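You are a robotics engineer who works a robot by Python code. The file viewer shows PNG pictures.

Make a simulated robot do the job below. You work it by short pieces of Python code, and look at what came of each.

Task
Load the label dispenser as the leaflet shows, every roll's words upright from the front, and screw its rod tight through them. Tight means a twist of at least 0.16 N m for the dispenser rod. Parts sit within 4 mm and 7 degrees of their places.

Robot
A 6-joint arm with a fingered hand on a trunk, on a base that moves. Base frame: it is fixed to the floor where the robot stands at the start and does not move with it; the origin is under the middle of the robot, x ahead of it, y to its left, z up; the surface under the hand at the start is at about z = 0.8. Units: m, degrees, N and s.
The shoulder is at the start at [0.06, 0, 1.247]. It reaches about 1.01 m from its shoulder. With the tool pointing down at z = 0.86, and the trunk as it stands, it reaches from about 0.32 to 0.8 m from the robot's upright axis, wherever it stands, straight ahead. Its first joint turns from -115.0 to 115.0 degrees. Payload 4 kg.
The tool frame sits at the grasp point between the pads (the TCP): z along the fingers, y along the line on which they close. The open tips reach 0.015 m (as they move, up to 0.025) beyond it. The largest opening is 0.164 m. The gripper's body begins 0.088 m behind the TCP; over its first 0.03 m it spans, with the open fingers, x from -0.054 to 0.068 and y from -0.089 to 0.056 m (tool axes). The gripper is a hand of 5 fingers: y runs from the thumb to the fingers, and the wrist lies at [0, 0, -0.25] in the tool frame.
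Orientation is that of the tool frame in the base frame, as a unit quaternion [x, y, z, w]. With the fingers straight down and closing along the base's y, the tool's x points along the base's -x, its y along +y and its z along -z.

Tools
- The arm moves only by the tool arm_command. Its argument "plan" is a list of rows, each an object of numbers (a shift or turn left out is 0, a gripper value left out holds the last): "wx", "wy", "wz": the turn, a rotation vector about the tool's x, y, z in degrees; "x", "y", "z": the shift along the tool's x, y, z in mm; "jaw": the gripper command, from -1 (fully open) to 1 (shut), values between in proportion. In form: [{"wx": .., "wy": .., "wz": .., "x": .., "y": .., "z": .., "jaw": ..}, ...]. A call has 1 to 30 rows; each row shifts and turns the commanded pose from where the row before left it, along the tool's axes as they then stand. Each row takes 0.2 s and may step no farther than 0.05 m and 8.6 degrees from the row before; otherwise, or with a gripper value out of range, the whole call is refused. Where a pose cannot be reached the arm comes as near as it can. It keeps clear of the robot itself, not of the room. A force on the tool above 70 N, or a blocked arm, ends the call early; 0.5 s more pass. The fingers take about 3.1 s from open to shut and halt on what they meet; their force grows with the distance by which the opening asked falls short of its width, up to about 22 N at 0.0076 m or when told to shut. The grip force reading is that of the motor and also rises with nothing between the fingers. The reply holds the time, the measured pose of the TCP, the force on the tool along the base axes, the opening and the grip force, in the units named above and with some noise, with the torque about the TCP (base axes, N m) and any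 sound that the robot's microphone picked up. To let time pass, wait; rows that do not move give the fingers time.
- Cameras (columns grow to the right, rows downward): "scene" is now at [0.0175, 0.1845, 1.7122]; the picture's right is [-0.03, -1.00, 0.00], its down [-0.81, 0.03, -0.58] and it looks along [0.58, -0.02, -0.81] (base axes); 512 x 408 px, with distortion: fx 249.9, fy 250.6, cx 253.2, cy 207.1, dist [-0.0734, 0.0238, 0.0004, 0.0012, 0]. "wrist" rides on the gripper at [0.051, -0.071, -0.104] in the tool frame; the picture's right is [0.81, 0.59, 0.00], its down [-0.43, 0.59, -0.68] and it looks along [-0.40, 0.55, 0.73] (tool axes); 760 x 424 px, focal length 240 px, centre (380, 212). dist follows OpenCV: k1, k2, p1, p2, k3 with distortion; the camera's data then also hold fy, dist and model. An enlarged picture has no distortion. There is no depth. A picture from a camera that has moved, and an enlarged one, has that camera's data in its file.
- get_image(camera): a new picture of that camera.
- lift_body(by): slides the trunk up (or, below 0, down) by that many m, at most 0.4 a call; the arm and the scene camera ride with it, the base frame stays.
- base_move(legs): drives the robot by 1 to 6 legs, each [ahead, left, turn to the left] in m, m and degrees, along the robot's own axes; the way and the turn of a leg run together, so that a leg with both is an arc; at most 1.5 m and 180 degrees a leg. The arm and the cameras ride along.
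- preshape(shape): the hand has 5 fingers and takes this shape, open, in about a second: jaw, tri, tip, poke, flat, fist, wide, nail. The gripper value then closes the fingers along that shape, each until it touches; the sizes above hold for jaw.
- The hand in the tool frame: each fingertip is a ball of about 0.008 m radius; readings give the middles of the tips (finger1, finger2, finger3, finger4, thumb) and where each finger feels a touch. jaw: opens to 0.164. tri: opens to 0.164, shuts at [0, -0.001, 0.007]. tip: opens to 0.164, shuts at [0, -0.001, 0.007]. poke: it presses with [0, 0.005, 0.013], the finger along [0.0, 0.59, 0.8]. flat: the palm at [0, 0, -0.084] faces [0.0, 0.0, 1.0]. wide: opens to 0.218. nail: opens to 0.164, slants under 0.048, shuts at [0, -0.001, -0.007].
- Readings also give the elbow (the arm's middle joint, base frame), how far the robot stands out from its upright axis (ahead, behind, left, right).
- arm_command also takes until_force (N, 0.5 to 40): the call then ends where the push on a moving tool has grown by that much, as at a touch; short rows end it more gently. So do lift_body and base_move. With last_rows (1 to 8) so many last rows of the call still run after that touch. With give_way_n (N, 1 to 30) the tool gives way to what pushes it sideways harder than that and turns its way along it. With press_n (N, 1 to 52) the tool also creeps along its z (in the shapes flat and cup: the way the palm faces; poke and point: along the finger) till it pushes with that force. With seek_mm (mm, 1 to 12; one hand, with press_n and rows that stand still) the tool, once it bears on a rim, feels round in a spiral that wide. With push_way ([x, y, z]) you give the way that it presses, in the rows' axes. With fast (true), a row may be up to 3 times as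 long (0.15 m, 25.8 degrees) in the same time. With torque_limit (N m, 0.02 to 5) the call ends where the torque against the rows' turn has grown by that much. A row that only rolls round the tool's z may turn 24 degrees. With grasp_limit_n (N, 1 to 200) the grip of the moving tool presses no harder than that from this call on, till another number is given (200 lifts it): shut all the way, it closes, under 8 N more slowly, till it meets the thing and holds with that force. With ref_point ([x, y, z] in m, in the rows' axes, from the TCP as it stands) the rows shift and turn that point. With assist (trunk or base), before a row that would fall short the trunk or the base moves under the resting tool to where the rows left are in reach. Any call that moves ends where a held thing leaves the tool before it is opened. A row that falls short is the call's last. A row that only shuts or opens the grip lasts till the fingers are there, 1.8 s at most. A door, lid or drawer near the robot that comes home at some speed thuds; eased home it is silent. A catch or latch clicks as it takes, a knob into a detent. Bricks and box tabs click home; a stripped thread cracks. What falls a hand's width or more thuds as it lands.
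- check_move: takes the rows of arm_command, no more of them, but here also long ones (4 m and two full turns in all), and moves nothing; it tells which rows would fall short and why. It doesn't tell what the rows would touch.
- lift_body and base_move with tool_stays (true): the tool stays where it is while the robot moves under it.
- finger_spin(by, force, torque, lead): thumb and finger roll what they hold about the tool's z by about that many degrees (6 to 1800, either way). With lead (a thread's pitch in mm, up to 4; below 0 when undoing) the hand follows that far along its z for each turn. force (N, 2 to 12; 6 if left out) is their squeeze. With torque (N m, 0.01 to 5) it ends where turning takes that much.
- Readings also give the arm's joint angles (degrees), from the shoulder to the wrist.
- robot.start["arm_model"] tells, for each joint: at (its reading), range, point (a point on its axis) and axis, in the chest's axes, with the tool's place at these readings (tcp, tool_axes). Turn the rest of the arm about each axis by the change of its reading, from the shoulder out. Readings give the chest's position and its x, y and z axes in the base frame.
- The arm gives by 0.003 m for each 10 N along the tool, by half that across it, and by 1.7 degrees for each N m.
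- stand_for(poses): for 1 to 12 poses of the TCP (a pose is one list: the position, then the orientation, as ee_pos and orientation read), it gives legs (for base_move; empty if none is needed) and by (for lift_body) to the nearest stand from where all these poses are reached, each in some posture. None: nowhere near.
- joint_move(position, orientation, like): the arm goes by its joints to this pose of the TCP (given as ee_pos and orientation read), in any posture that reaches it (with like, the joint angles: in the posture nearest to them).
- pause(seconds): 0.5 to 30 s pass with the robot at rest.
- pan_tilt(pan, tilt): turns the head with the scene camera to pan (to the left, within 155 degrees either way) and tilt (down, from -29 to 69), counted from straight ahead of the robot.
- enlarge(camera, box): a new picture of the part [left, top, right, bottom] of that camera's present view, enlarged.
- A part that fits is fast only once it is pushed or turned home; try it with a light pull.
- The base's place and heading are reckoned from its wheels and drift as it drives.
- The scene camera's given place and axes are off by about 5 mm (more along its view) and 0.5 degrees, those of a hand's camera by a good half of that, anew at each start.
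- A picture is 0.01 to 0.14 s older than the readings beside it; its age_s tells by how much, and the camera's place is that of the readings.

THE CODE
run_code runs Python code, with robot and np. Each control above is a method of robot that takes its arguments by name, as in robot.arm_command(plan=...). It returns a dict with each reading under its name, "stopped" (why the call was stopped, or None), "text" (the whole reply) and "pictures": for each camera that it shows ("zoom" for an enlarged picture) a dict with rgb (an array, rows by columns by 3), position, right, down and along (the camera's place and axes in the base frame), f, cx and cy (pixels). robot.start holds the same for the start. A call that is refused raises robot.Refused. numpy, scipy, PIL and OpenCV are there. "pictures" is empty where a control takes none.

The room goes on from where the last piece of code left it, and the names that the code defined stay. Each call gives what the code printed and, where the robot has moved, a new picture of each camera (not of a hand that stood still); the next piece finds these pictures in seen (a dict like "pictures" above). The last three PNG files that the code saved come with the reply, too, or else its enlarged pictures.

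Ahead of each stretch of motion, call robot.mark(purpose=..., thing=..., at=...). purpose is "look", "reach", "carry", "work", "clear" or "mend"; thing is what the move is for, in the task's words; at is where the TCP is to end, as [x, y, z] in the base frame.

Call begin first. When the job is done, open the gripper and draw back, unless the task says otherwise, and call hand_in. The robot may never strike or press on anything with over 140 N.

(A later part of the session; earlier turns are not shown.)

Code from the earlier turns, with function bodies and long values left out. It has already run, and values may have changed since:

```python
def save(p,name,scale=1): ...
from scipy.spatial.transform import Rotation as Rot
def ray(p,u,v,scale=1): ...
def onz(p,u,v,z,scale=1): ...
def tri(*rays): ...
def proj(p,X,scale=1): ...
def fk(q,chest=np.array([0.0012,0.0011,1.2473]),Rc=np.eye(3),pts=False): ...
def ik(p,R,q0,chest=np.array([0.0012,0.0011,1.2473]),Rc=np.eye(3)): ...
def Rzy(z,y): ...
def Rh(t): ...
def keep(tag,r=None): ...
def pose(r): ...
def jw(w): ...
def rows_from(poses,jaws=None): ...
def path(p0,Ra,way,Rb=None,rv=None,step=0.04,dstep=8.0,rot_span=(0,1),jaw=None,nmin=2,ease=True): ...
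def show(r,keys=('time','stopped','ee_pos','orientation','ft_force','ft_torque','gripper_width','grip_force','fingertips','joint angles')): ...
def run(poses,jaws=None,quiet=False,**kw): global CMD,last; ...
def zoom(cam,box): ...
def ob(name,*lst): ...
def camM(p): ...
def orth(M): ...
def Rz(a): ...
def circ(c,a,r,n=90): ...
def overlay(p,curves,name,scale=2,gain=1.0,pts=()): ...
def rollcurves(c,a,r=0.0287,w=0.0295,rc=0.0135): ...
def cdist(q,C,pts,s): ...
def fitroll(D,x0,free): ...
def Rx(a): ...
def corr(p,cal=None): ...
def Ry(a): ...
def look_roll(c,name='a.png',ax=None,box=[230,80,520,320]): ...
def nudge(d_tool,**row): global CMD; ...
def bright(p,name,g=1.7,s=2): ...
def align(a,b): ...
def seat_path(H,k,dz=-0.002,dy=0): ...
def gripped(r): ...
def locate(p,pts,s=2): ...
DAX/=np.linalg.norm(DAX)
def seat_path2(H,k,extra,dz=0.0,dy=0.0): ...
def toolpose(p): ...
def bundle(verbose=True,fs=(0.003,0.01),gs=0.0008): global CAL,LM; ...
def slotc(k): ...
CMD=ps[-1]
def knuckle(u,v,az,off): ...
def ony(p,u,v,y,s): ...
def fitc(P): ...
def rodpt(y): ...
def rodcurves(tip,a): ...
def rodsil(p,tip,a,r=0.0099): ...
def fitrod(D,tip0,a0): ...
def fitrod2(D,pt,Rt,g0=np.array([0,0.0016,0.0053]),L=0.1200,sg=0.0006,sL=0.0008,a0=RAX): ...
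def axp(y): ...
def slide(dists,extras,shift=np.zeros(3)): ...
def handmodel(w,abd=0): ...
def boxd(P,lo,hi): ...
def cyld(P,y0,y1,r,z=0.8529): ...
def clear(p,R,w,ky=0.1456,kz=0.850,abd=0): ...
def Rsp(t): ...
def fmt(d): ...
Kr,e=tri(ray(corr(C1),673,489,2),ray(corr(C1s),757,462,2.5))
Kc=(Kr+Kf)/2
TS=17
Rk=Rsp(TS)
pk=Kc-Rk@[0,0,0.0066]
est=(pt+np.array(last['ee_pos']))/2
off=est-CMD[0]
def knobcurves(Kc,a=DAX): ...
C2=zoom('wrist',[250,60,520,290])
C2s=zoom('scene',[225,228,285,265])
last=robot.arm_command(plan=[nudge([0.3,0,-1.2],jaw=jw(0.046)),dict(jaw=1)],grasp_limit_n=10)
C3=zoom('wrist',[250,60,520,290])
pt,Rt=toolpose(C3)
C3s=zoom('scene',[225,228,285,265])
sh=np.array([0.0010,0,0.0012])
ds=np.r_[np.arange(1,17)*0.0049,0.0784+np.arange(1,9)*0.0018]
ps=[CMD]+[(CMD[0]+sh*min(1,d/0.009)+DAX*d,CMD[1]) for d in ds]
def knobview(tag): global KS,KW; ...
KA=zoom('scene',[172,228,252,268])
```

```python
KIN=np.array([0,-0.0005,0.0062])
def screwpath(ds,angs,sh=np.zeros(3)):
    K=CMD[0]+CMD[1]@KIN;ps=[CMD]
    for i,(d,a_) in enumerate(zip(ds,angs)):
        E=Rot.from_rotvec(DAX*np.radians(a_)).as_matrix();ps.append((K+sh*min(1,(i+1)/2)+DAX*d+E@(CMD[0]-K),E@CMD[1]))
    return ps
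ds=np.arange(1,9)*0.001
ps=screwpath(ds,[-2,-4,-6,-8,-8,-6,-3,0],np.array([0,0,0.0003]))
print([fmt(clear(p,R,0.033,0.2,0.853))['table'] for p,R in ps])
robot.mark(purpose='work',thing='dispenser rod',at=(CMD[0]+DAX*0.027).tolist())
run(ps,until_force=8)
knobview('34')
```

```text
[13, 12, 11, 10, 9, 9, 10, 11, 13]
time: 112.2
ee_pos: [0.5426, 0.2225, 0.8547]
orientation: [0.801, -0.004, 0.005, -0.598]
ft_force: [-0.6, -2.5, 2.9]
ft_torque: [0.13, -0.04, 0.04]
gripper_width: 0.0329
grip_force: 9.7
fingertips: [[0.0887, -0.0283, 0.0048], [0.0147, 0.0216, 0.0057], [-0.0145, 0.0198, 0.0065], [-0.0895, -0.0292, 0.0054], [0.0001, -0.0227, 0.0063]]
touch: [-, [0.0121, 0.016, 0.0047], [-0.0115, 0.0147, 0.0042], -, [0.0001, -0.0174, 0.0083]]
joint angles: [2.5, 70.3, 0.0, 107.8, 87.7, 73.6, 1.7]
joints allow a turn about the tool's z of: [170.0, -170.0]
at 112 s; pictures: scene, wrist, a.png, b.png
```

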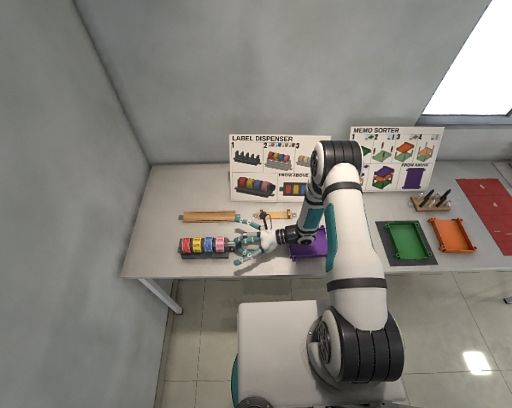

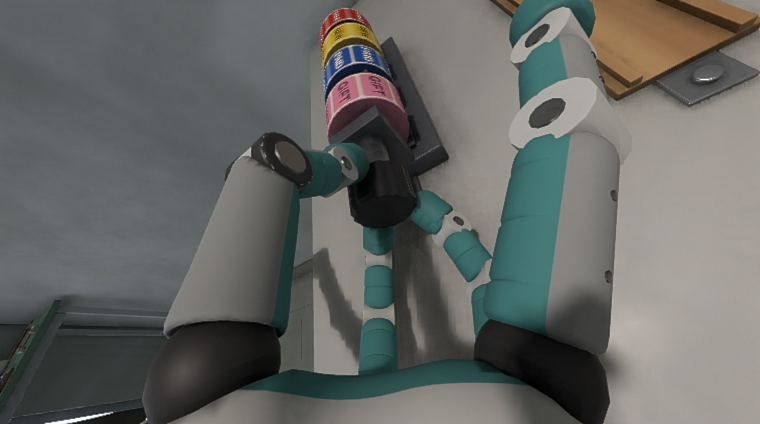

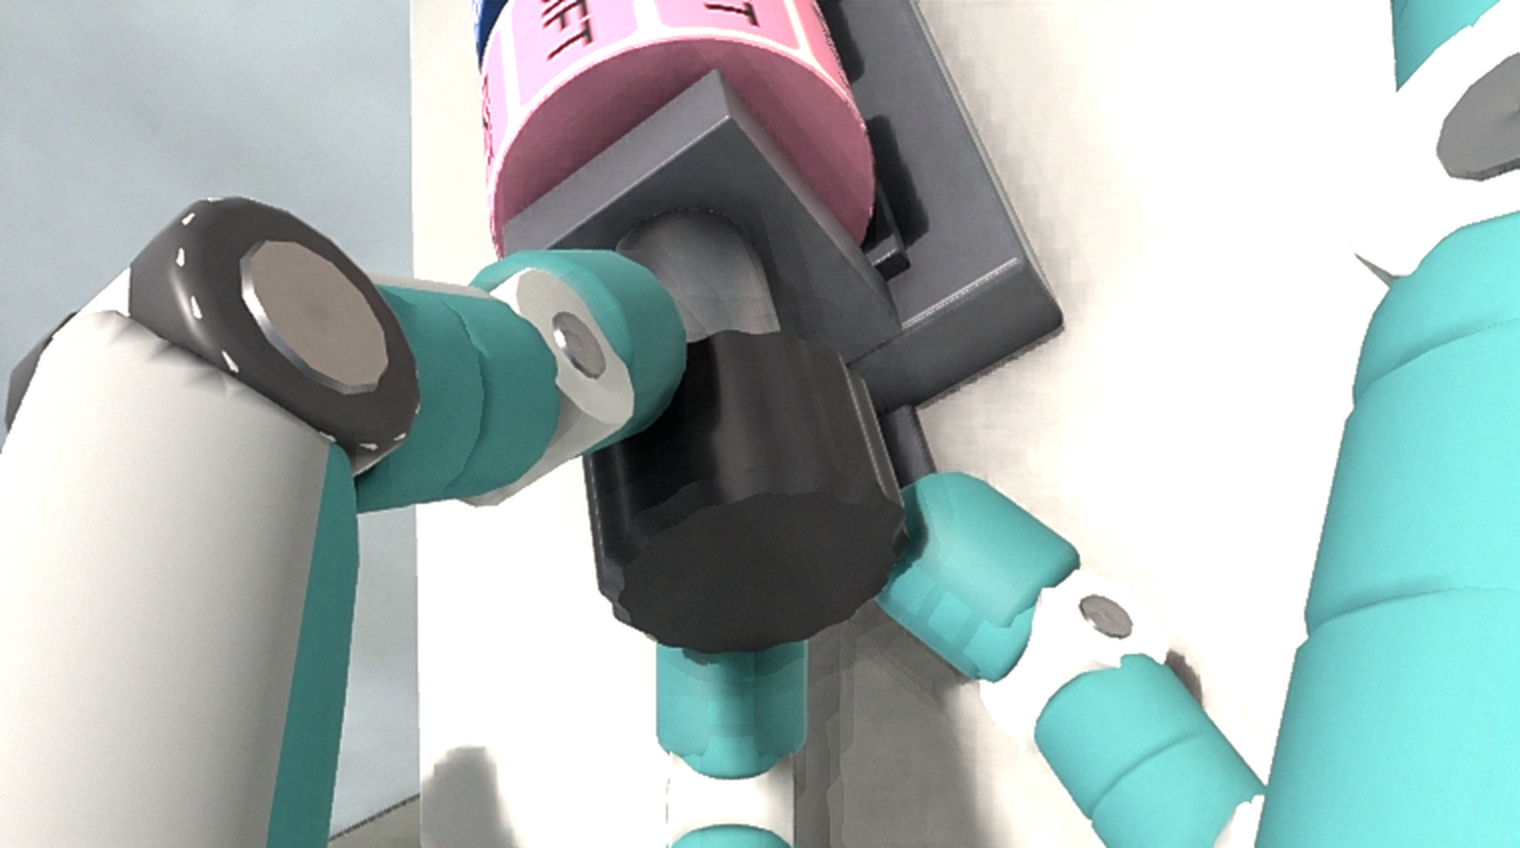

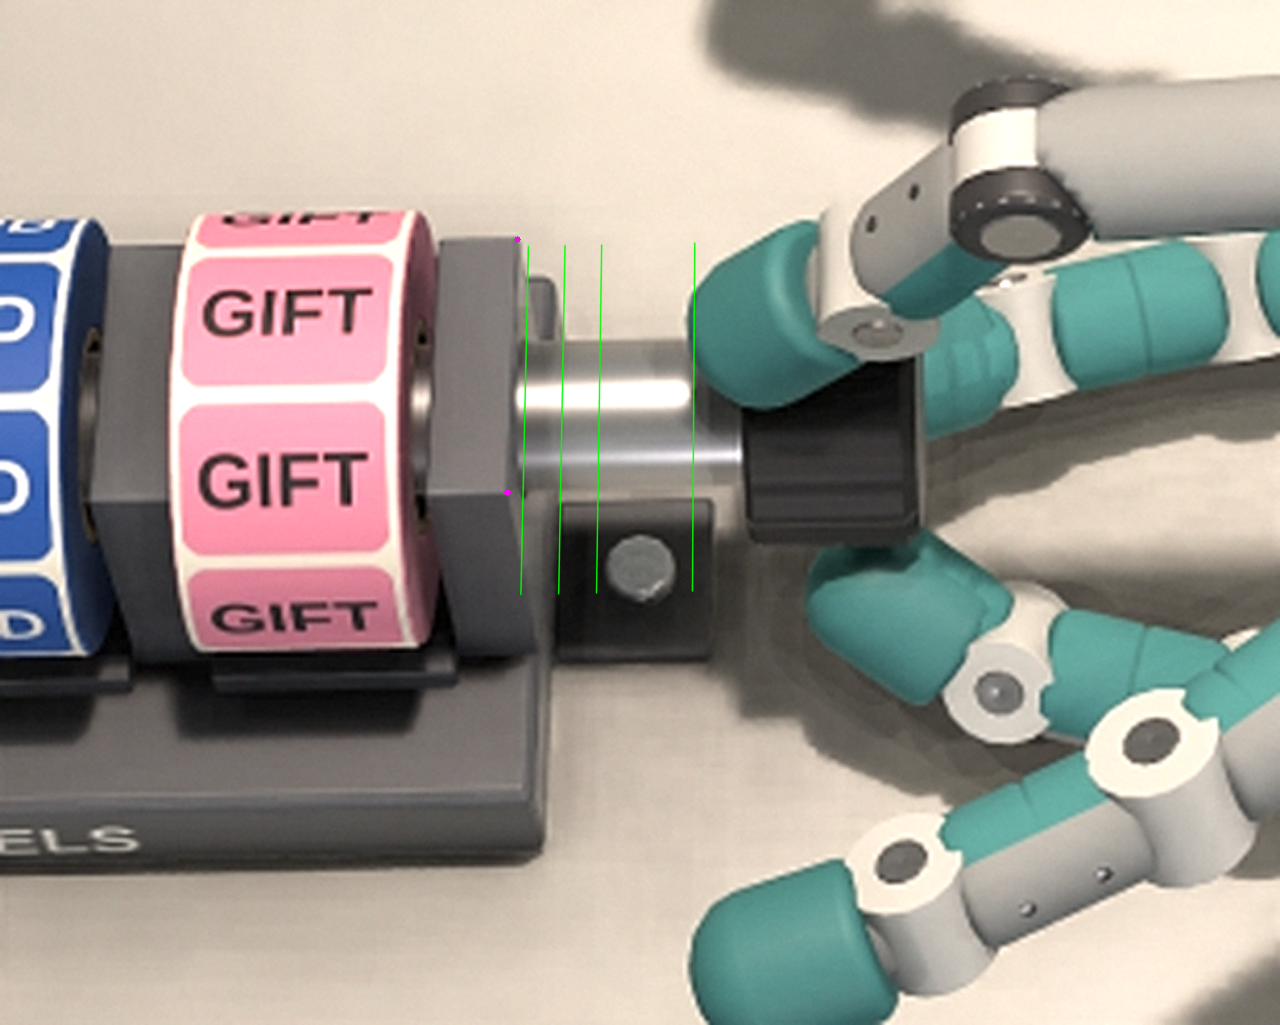

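```python
ds=np.arange(1,17)*0.0015
ps=screwpath(ds,[-2,-4,-6,-7,-7,-6,-4,-2,0,0,-2,-4,-6,-7,-7,-7],np.array([-0.0002,0,0.0007]))
robot.mark(purpose='work',thing='dispenser rod',at=(CMD[0]+DAX*0.02).tolist())
run(ps,until_force=6)
knobview('35')
KA=zoom('scene',[172,228,252,268]);bright(KA,'c.png',1.3,2.5)
```

```text
time: 115.8
ee_pos: [0.5413, 0.2472, 0.855]
orientation: [0.799, 0.031, 0.053, -0.598]
ft_force: [-1.6, -2.6, 2.3]
ft_torque: [0.12, 0.01, 0.04]
gripper_width: 0.0334
grip_force: 10.0
fingertips: [[0.0887, -0.0283, 0.0048], [0.0147, 0.0216, 0.0057], [-0.0145, 0.0198, 0.0065], [-0.0895, -0.0292, 0.0054], [0.0004, -0.0225, 0.0061]]
touch: [-, [0.0107, 0.0169, 0.0053], [-0.0112, 0.0154, 0.005], -, [-0.0004, -0.0181, 0.0083]]
joint angles: [-1.0, 70.1, 0.0, 109.2, 93.6, 73.6, -6.7]
joints allow a turn about the tool's z of: [180.0, -160.0]
at 116 s; pictures: scene, wrist, a.png, b.png, c.png
```

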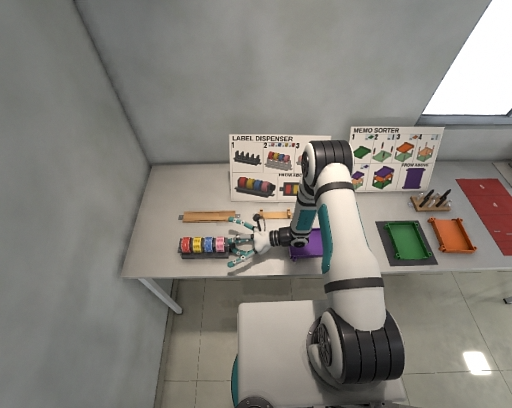

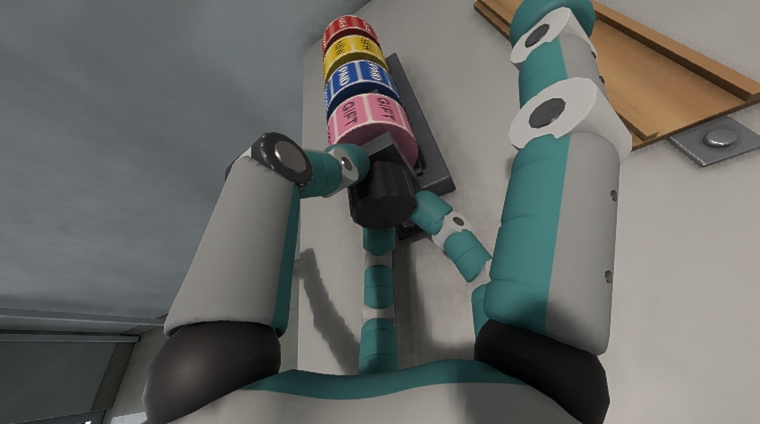

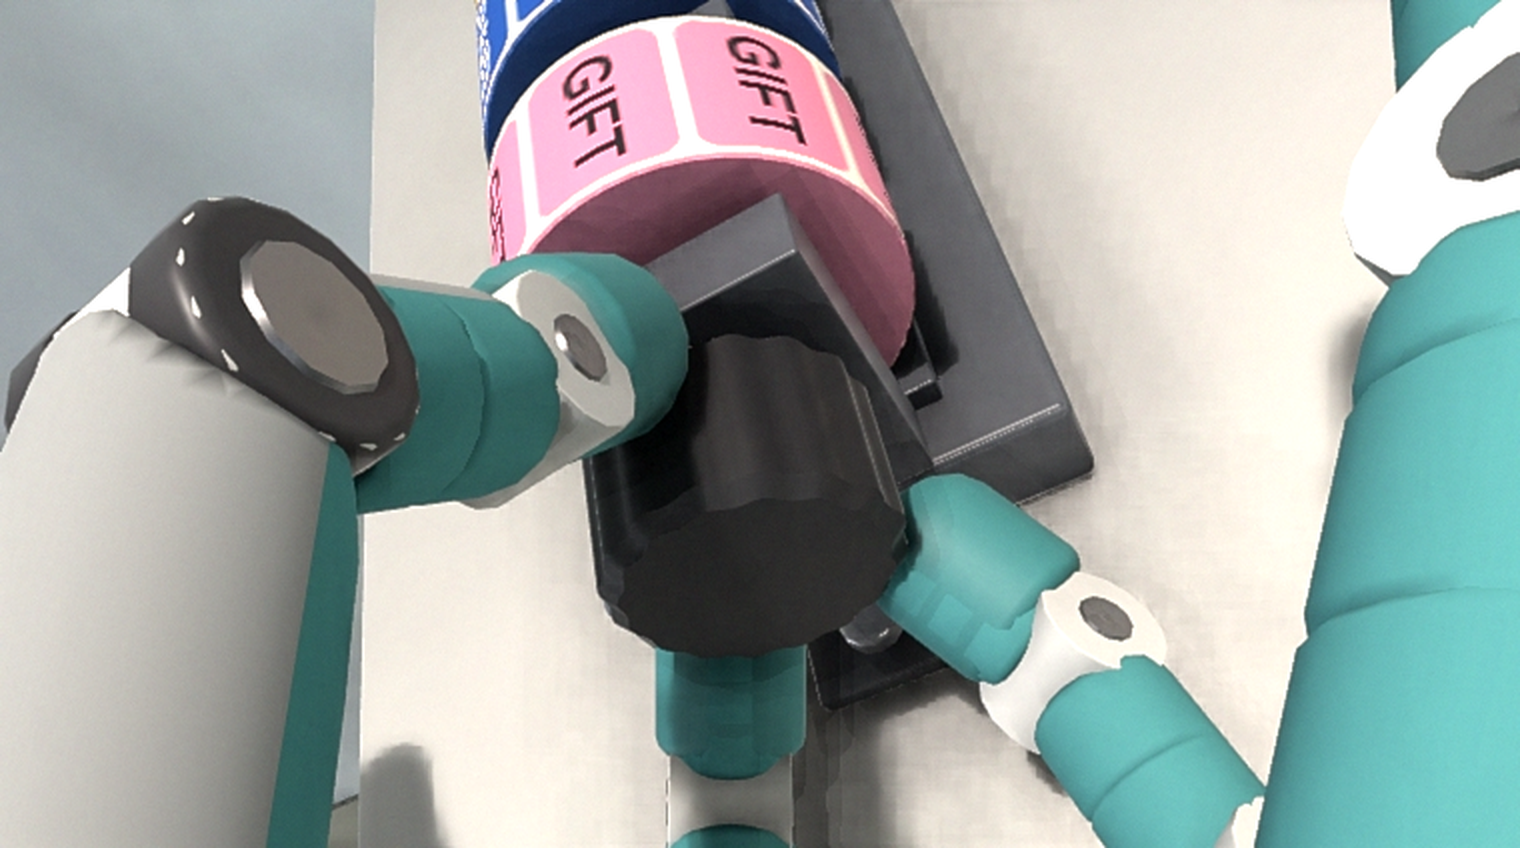

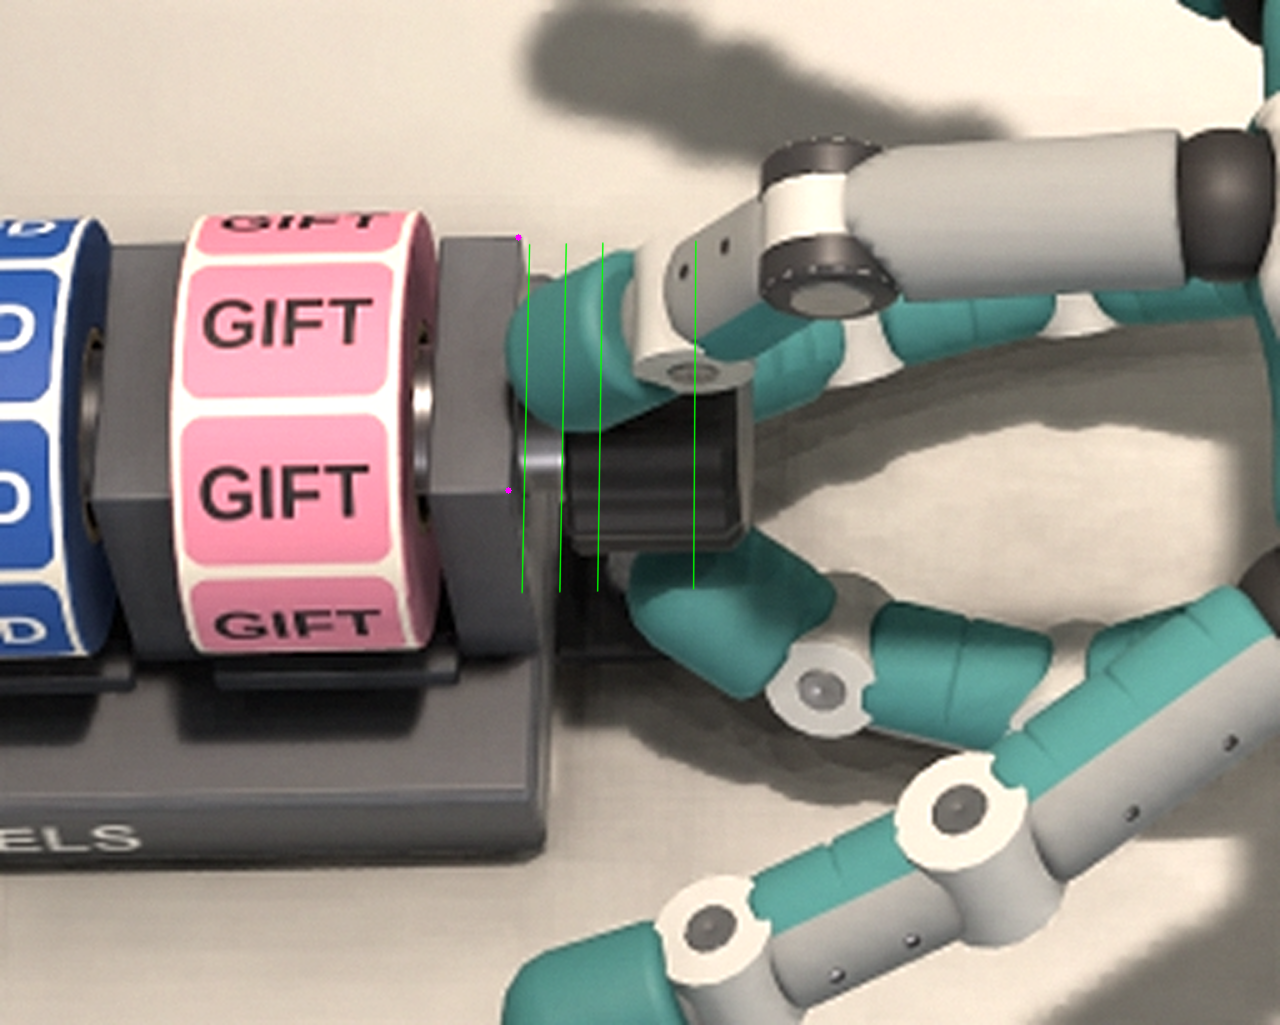

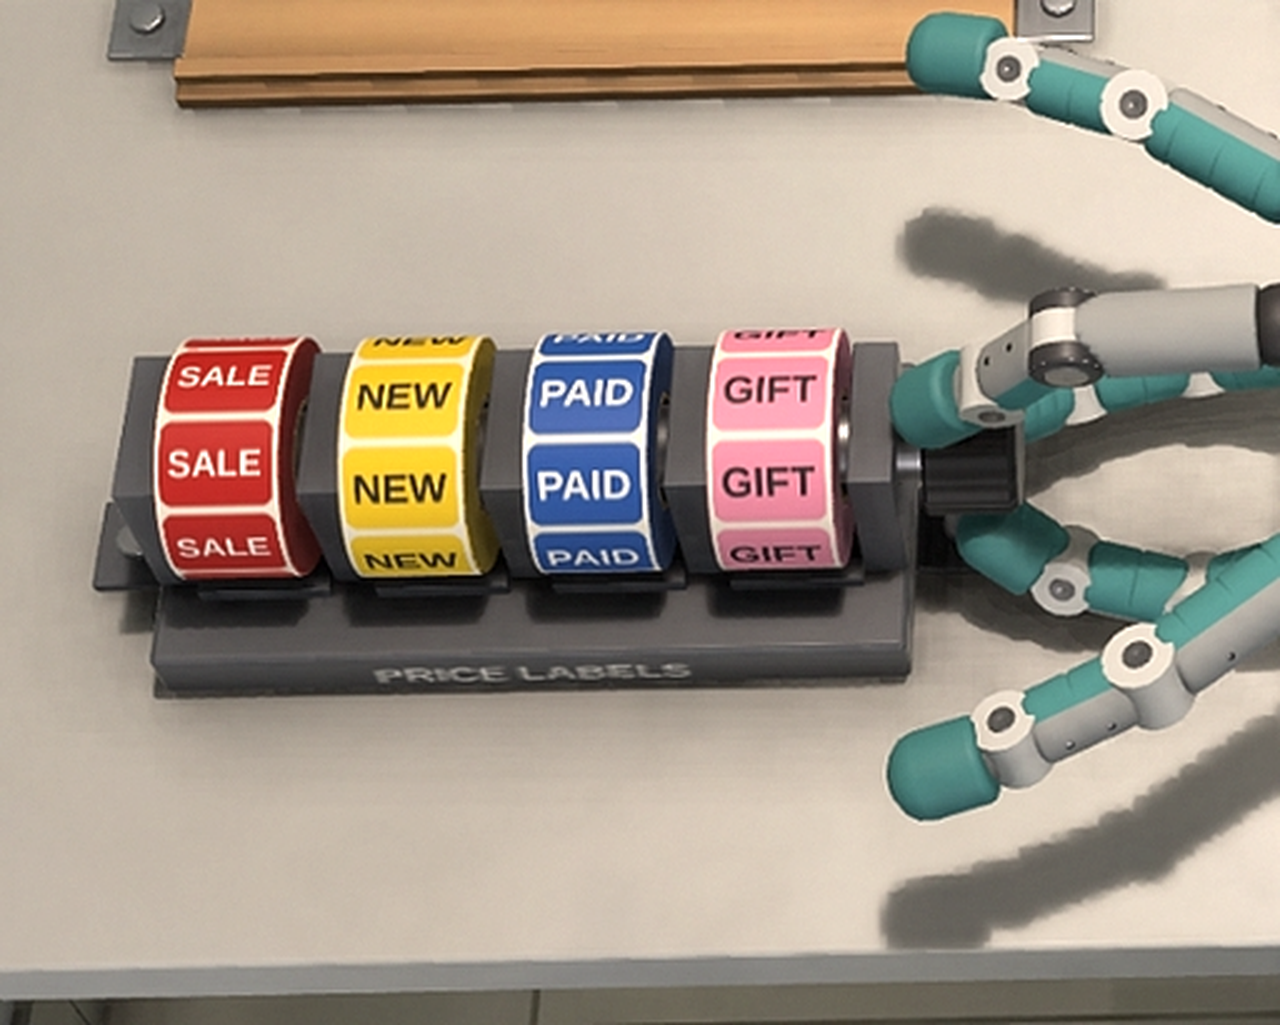

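```python
ds=np.arange(1,8)*0.0005
ps=screwpath(ds,[1,2,3,4,5,6,7],np.array([-0.0003,0,0.0004]))
robot.mark(purpose='work',thing='dispenser rod',at=ps[-1][0].tolist())
run(ps,until_force=4)
knobview('36')
```

```text
STOPPED stopped in row 6: the force on the tool changed by as much as was asked; the commanded pose now lies on the row's line, as far along as the tool got
time: 117.5
ee_pos: [0.5414, 0.2476, 0.8553]
orientation: [0.802, 0.01, 0.023, -0.597]
ft_force: [-2.4, -4.0, 0.0]
ft_torque: [0.1, -0.06, 0.0]
gripper_width: 0.0339
grip_force: 9.4
fingertips: [[0.0887, -0.0283, 0.0048], [0.0147, 0.0216, 0.0057], [-0.0147, 0.0194, 0.0061], [-0.0895, -0.0292, 0.0054], [0.0006, -0.0216, 0.0061]]
touch: [-, [0.0124, 0.016, 0.0046], [-0.0111, 0.0161, 0.0049], -, [0.0, -0.0164, 0.007]]
joint angles: [-1.0, 70.1, 0.0, 108.5, 92.1, 73.4, -1.5]
joints allow a turn about the tool's z of: [170.0, -170.0]
stopped in row 6: the force on the tool changed by as much as was asked; the commanded pose now lies on the row's line, as far along as the tool got
at 117 s; pictures: scene, wrist, a.png, b.png
```

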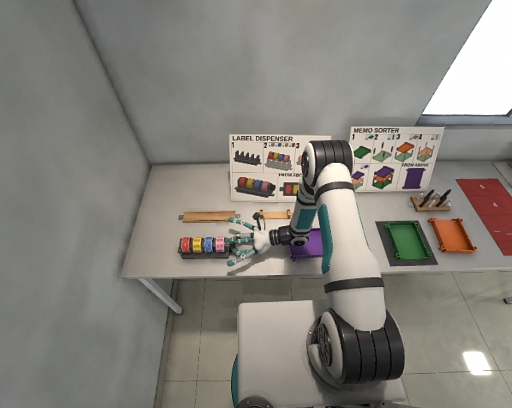

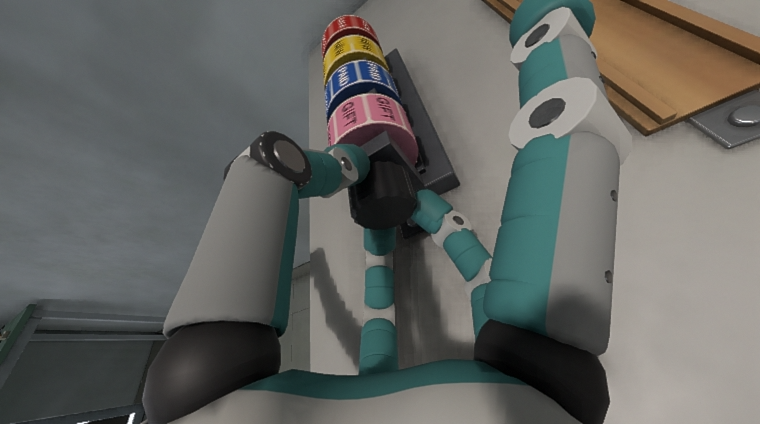

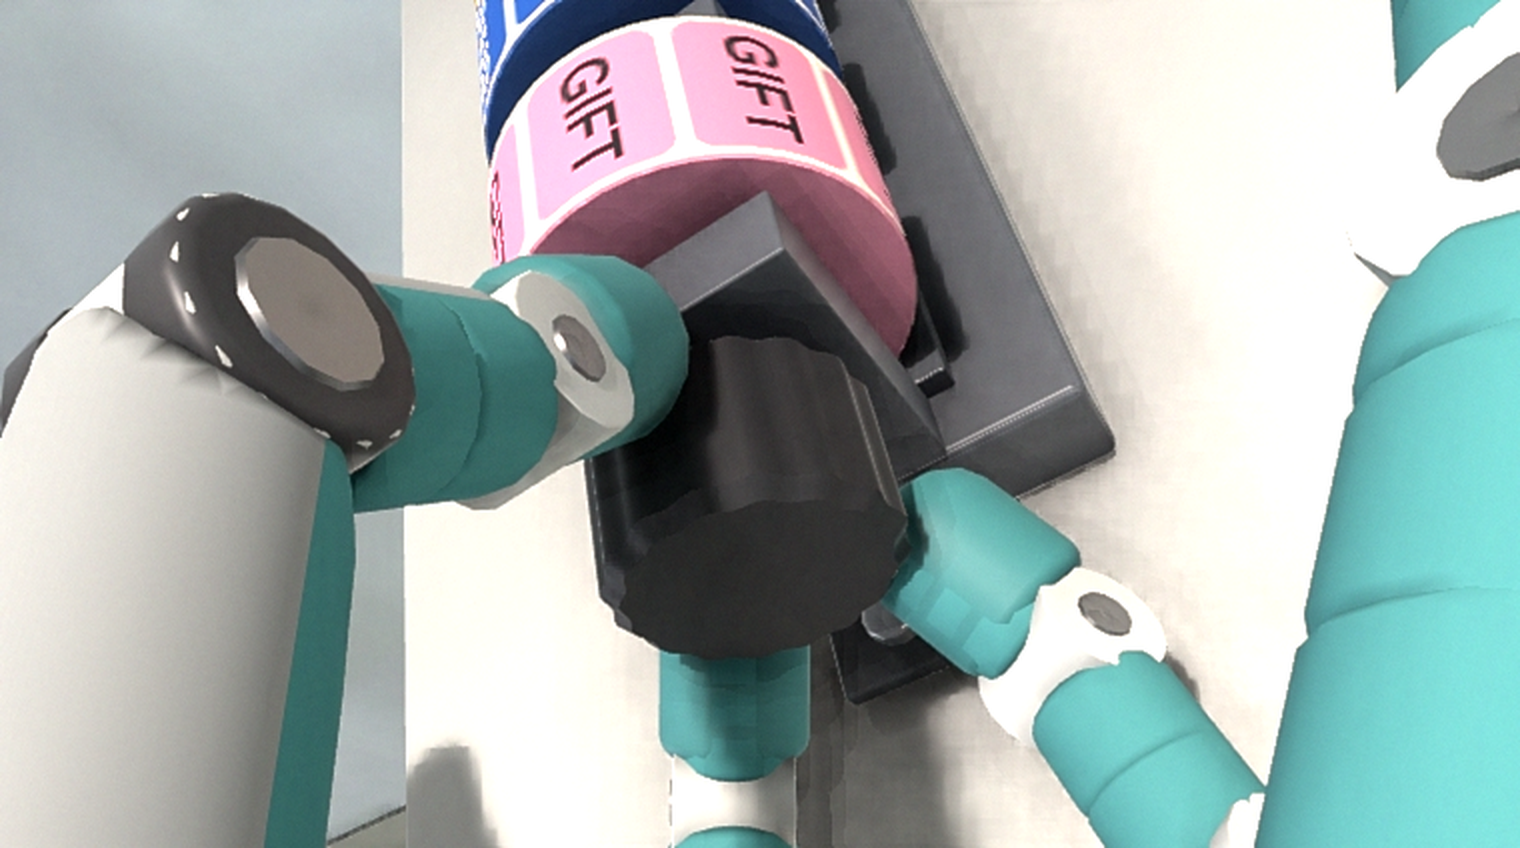

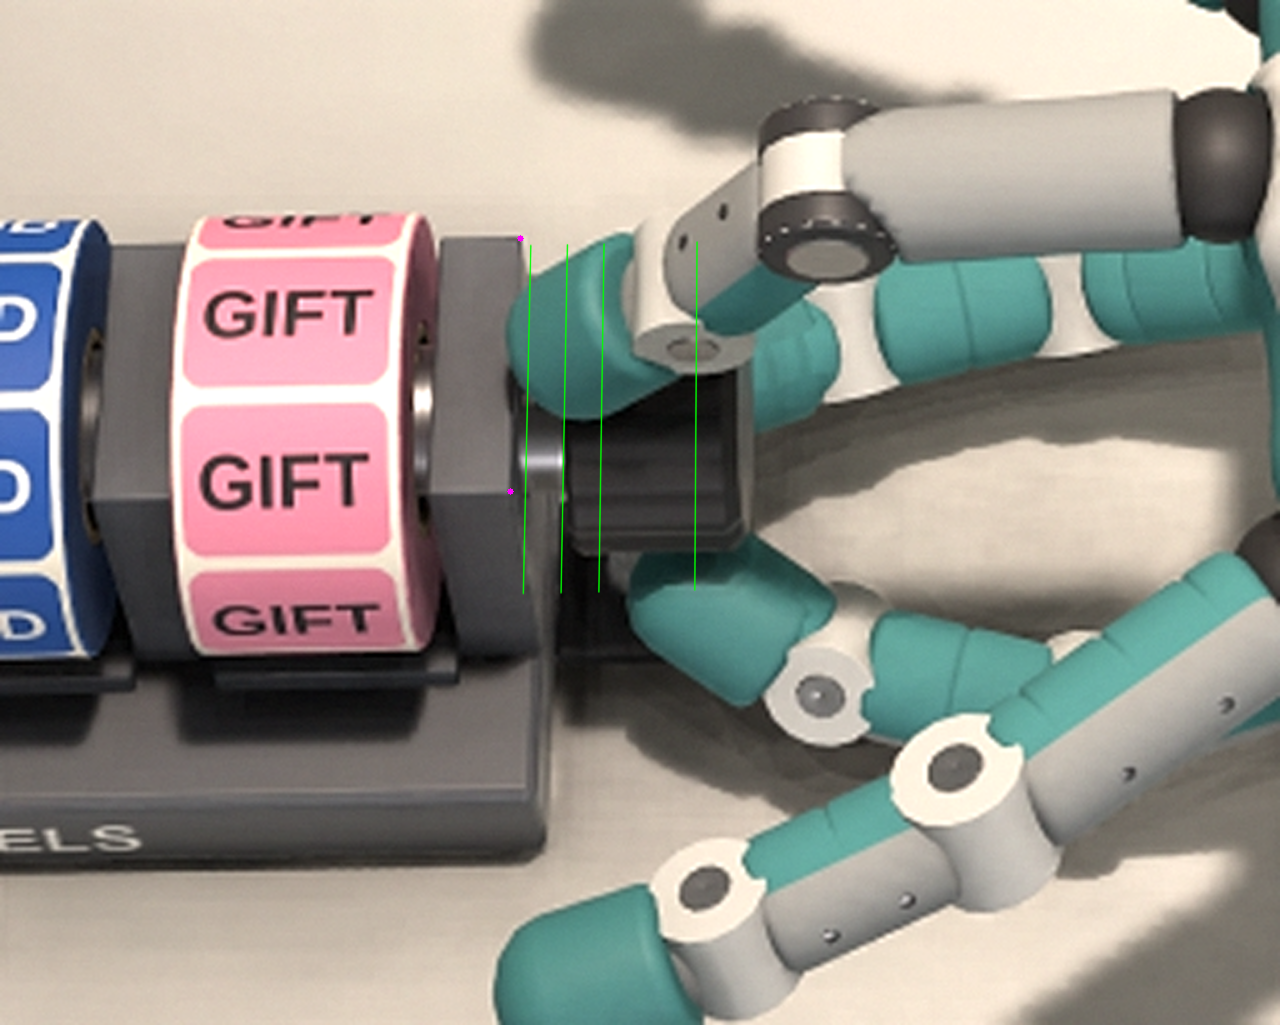

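```python
import inspect
print(last['text'])
knobview('s0')
```

```text
time: 117.5
ee_pos: [0.5414, 0.2476, 0.8553]
orientation: [0.802, 0.01, 0.023, -0.597]
ft_force: [-2.4, -4.0, 0.0]
ft_torque: [0.1, -0.06, 0.0]
gripper_width: 0.0339
grip_force: 9.4
shape: tip
fingertips: [[0.0887, -0.0283, 0.0048], [0.0147, 0.0216, 0.0057], [-0.0147, 0.0194, 0.0061], [-0.0895, -0.0292, 0.0054], [0.0006, -0.0216, 0.0061]]
touch: [-, [0.0124, 0.016, 0.0046], [-0.0111, 0.0161, 0.0049], -, [0.0, -0.0164, 0.007]]
joint angles: [-1.0, 70.1, 0.0, 108.5, 92.1, 73.4, -1.5]
elbow: [0.4821, 0.0064, 1.3301]
joints allow a turn about the tool's z of: [170.0, -170.0]
trunk travel left (down, up): [-0.775, 0.215]
robot x, y, heading: [0.0835, -0.0032, -0.2]
stands out: [0.561, 0.323, 0.308, 0.308]
chest position: [0.0818, 0.0006, 1.2467]
chest axes: [[1.0, 0.0, -0.0014], [0.0, 1.0, -0.0007], [0.0014, 0.0007, 1.0]]
head pan, tilt: [-1.8, 54.5]
stopped in row 6: the force on the tool changed by as much as was asked; the commanded pose now lies on the row's line, as far along as the tool got
at 117 s; pictures: a.png, b.png
```

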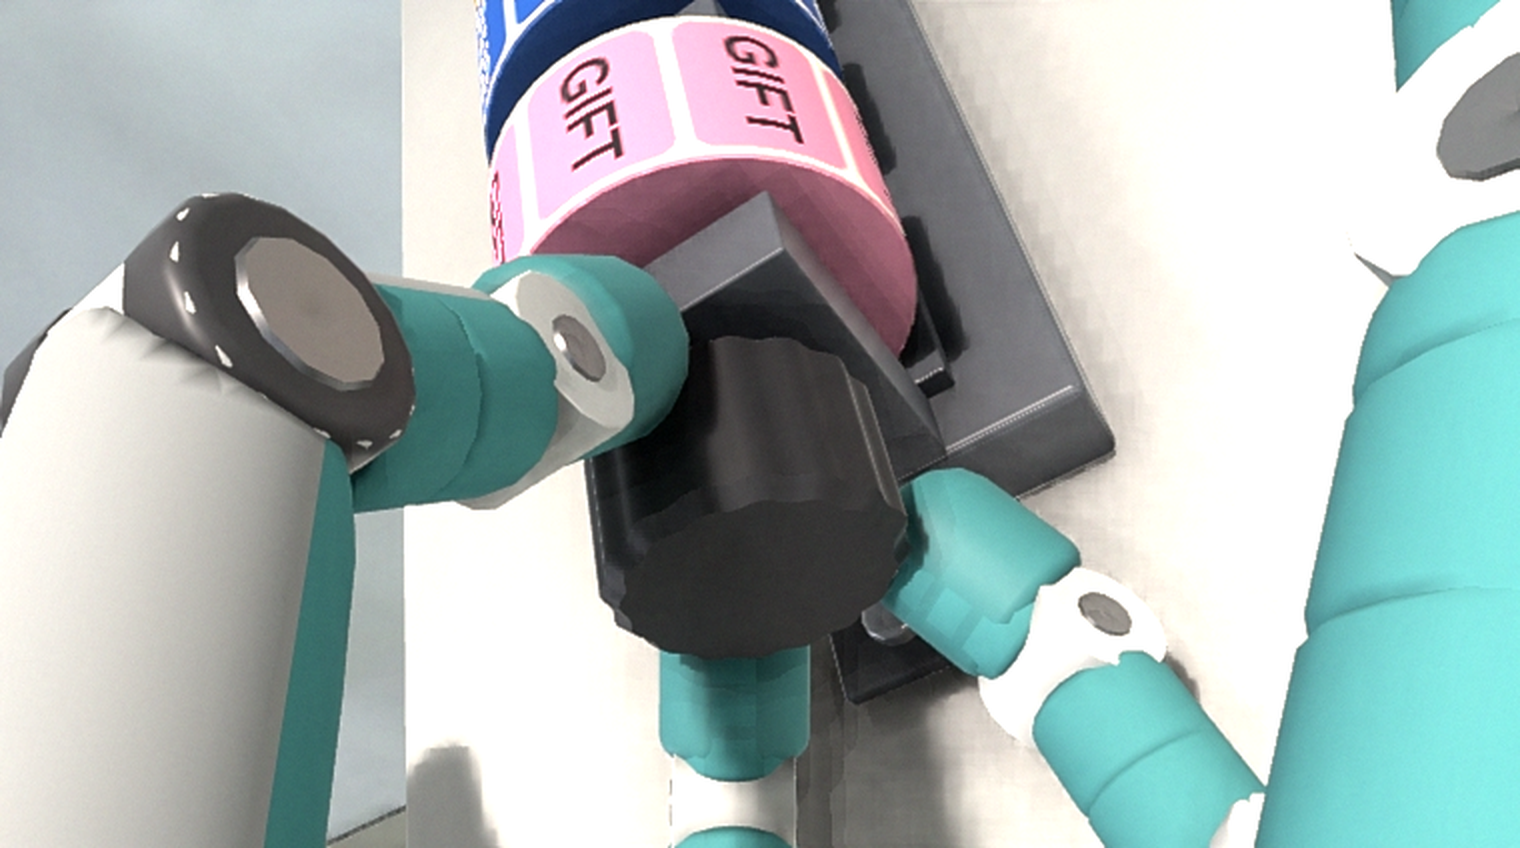

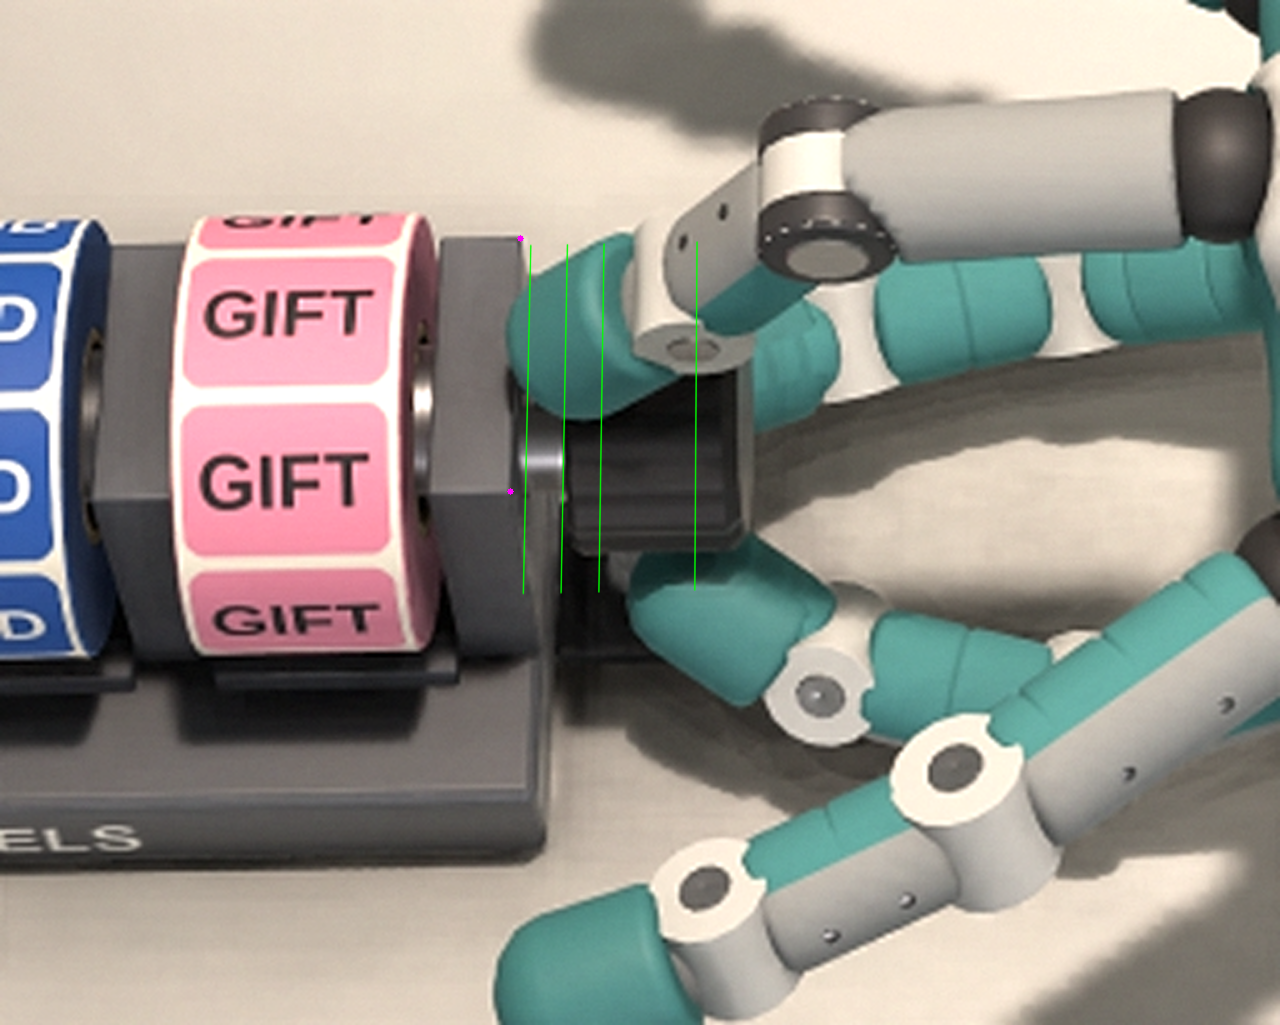

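```python
robot.mark(purpose="work",thing="dispenser rod",at=[0.5414,0.248,0.8553])
last=robot.finger_spin(by=22,force=8,lead=1.25)
CMD=pose(last)
print(last['text'])
knobview('s1')
```

```text
time: 123.2
ee_pos: [0.5413, 0.2471, 0.8552]
orientation: [0.787, -0.15, -0.093, -0.591]
ft_force: [-0.2, -0.3, 0.1]
mean force: [0.13, 0.03, 0.03]
ft_torque: [0.0, -0.02, 0.01]
gripper_width: 0.0443
grip_force: 0.0
shape: tip
fingertips: [[0.1123, -0.0361, -0.01], [0.018, 0.0254, 0.0067], [-0.0169, 0.0239, 0.006], [-0.1124, -0.0374, -0.0104], [0.0, -0.0298, 0.0067]]
joint angles: [-1.0, 70.0, 0.0, 108.8, 92.5, 73.5, 20.7]
elbow: [0.4841, 0.005, 1.3309]
trunk travel left (down, up): [-0.775, 0.215]
robot x, y, heading: [0.0835, -0.0033, -0.2]
stands out: [0.59, 0.323, 0.308, 0.308]
chest position: [0.0833, 0.0009, 1.2466]
chest axes: [[1.0, -0.0002, -0.0018], [0.0002, 1.0, -0.001], [0.0018, 0.001, 1.0]]
head pan, tilt: [-1.8, 54.5]
fingers rolled: 22.0
strokes: 1
at 123 s; pictures: scene, wrist, a.png, b.png
```

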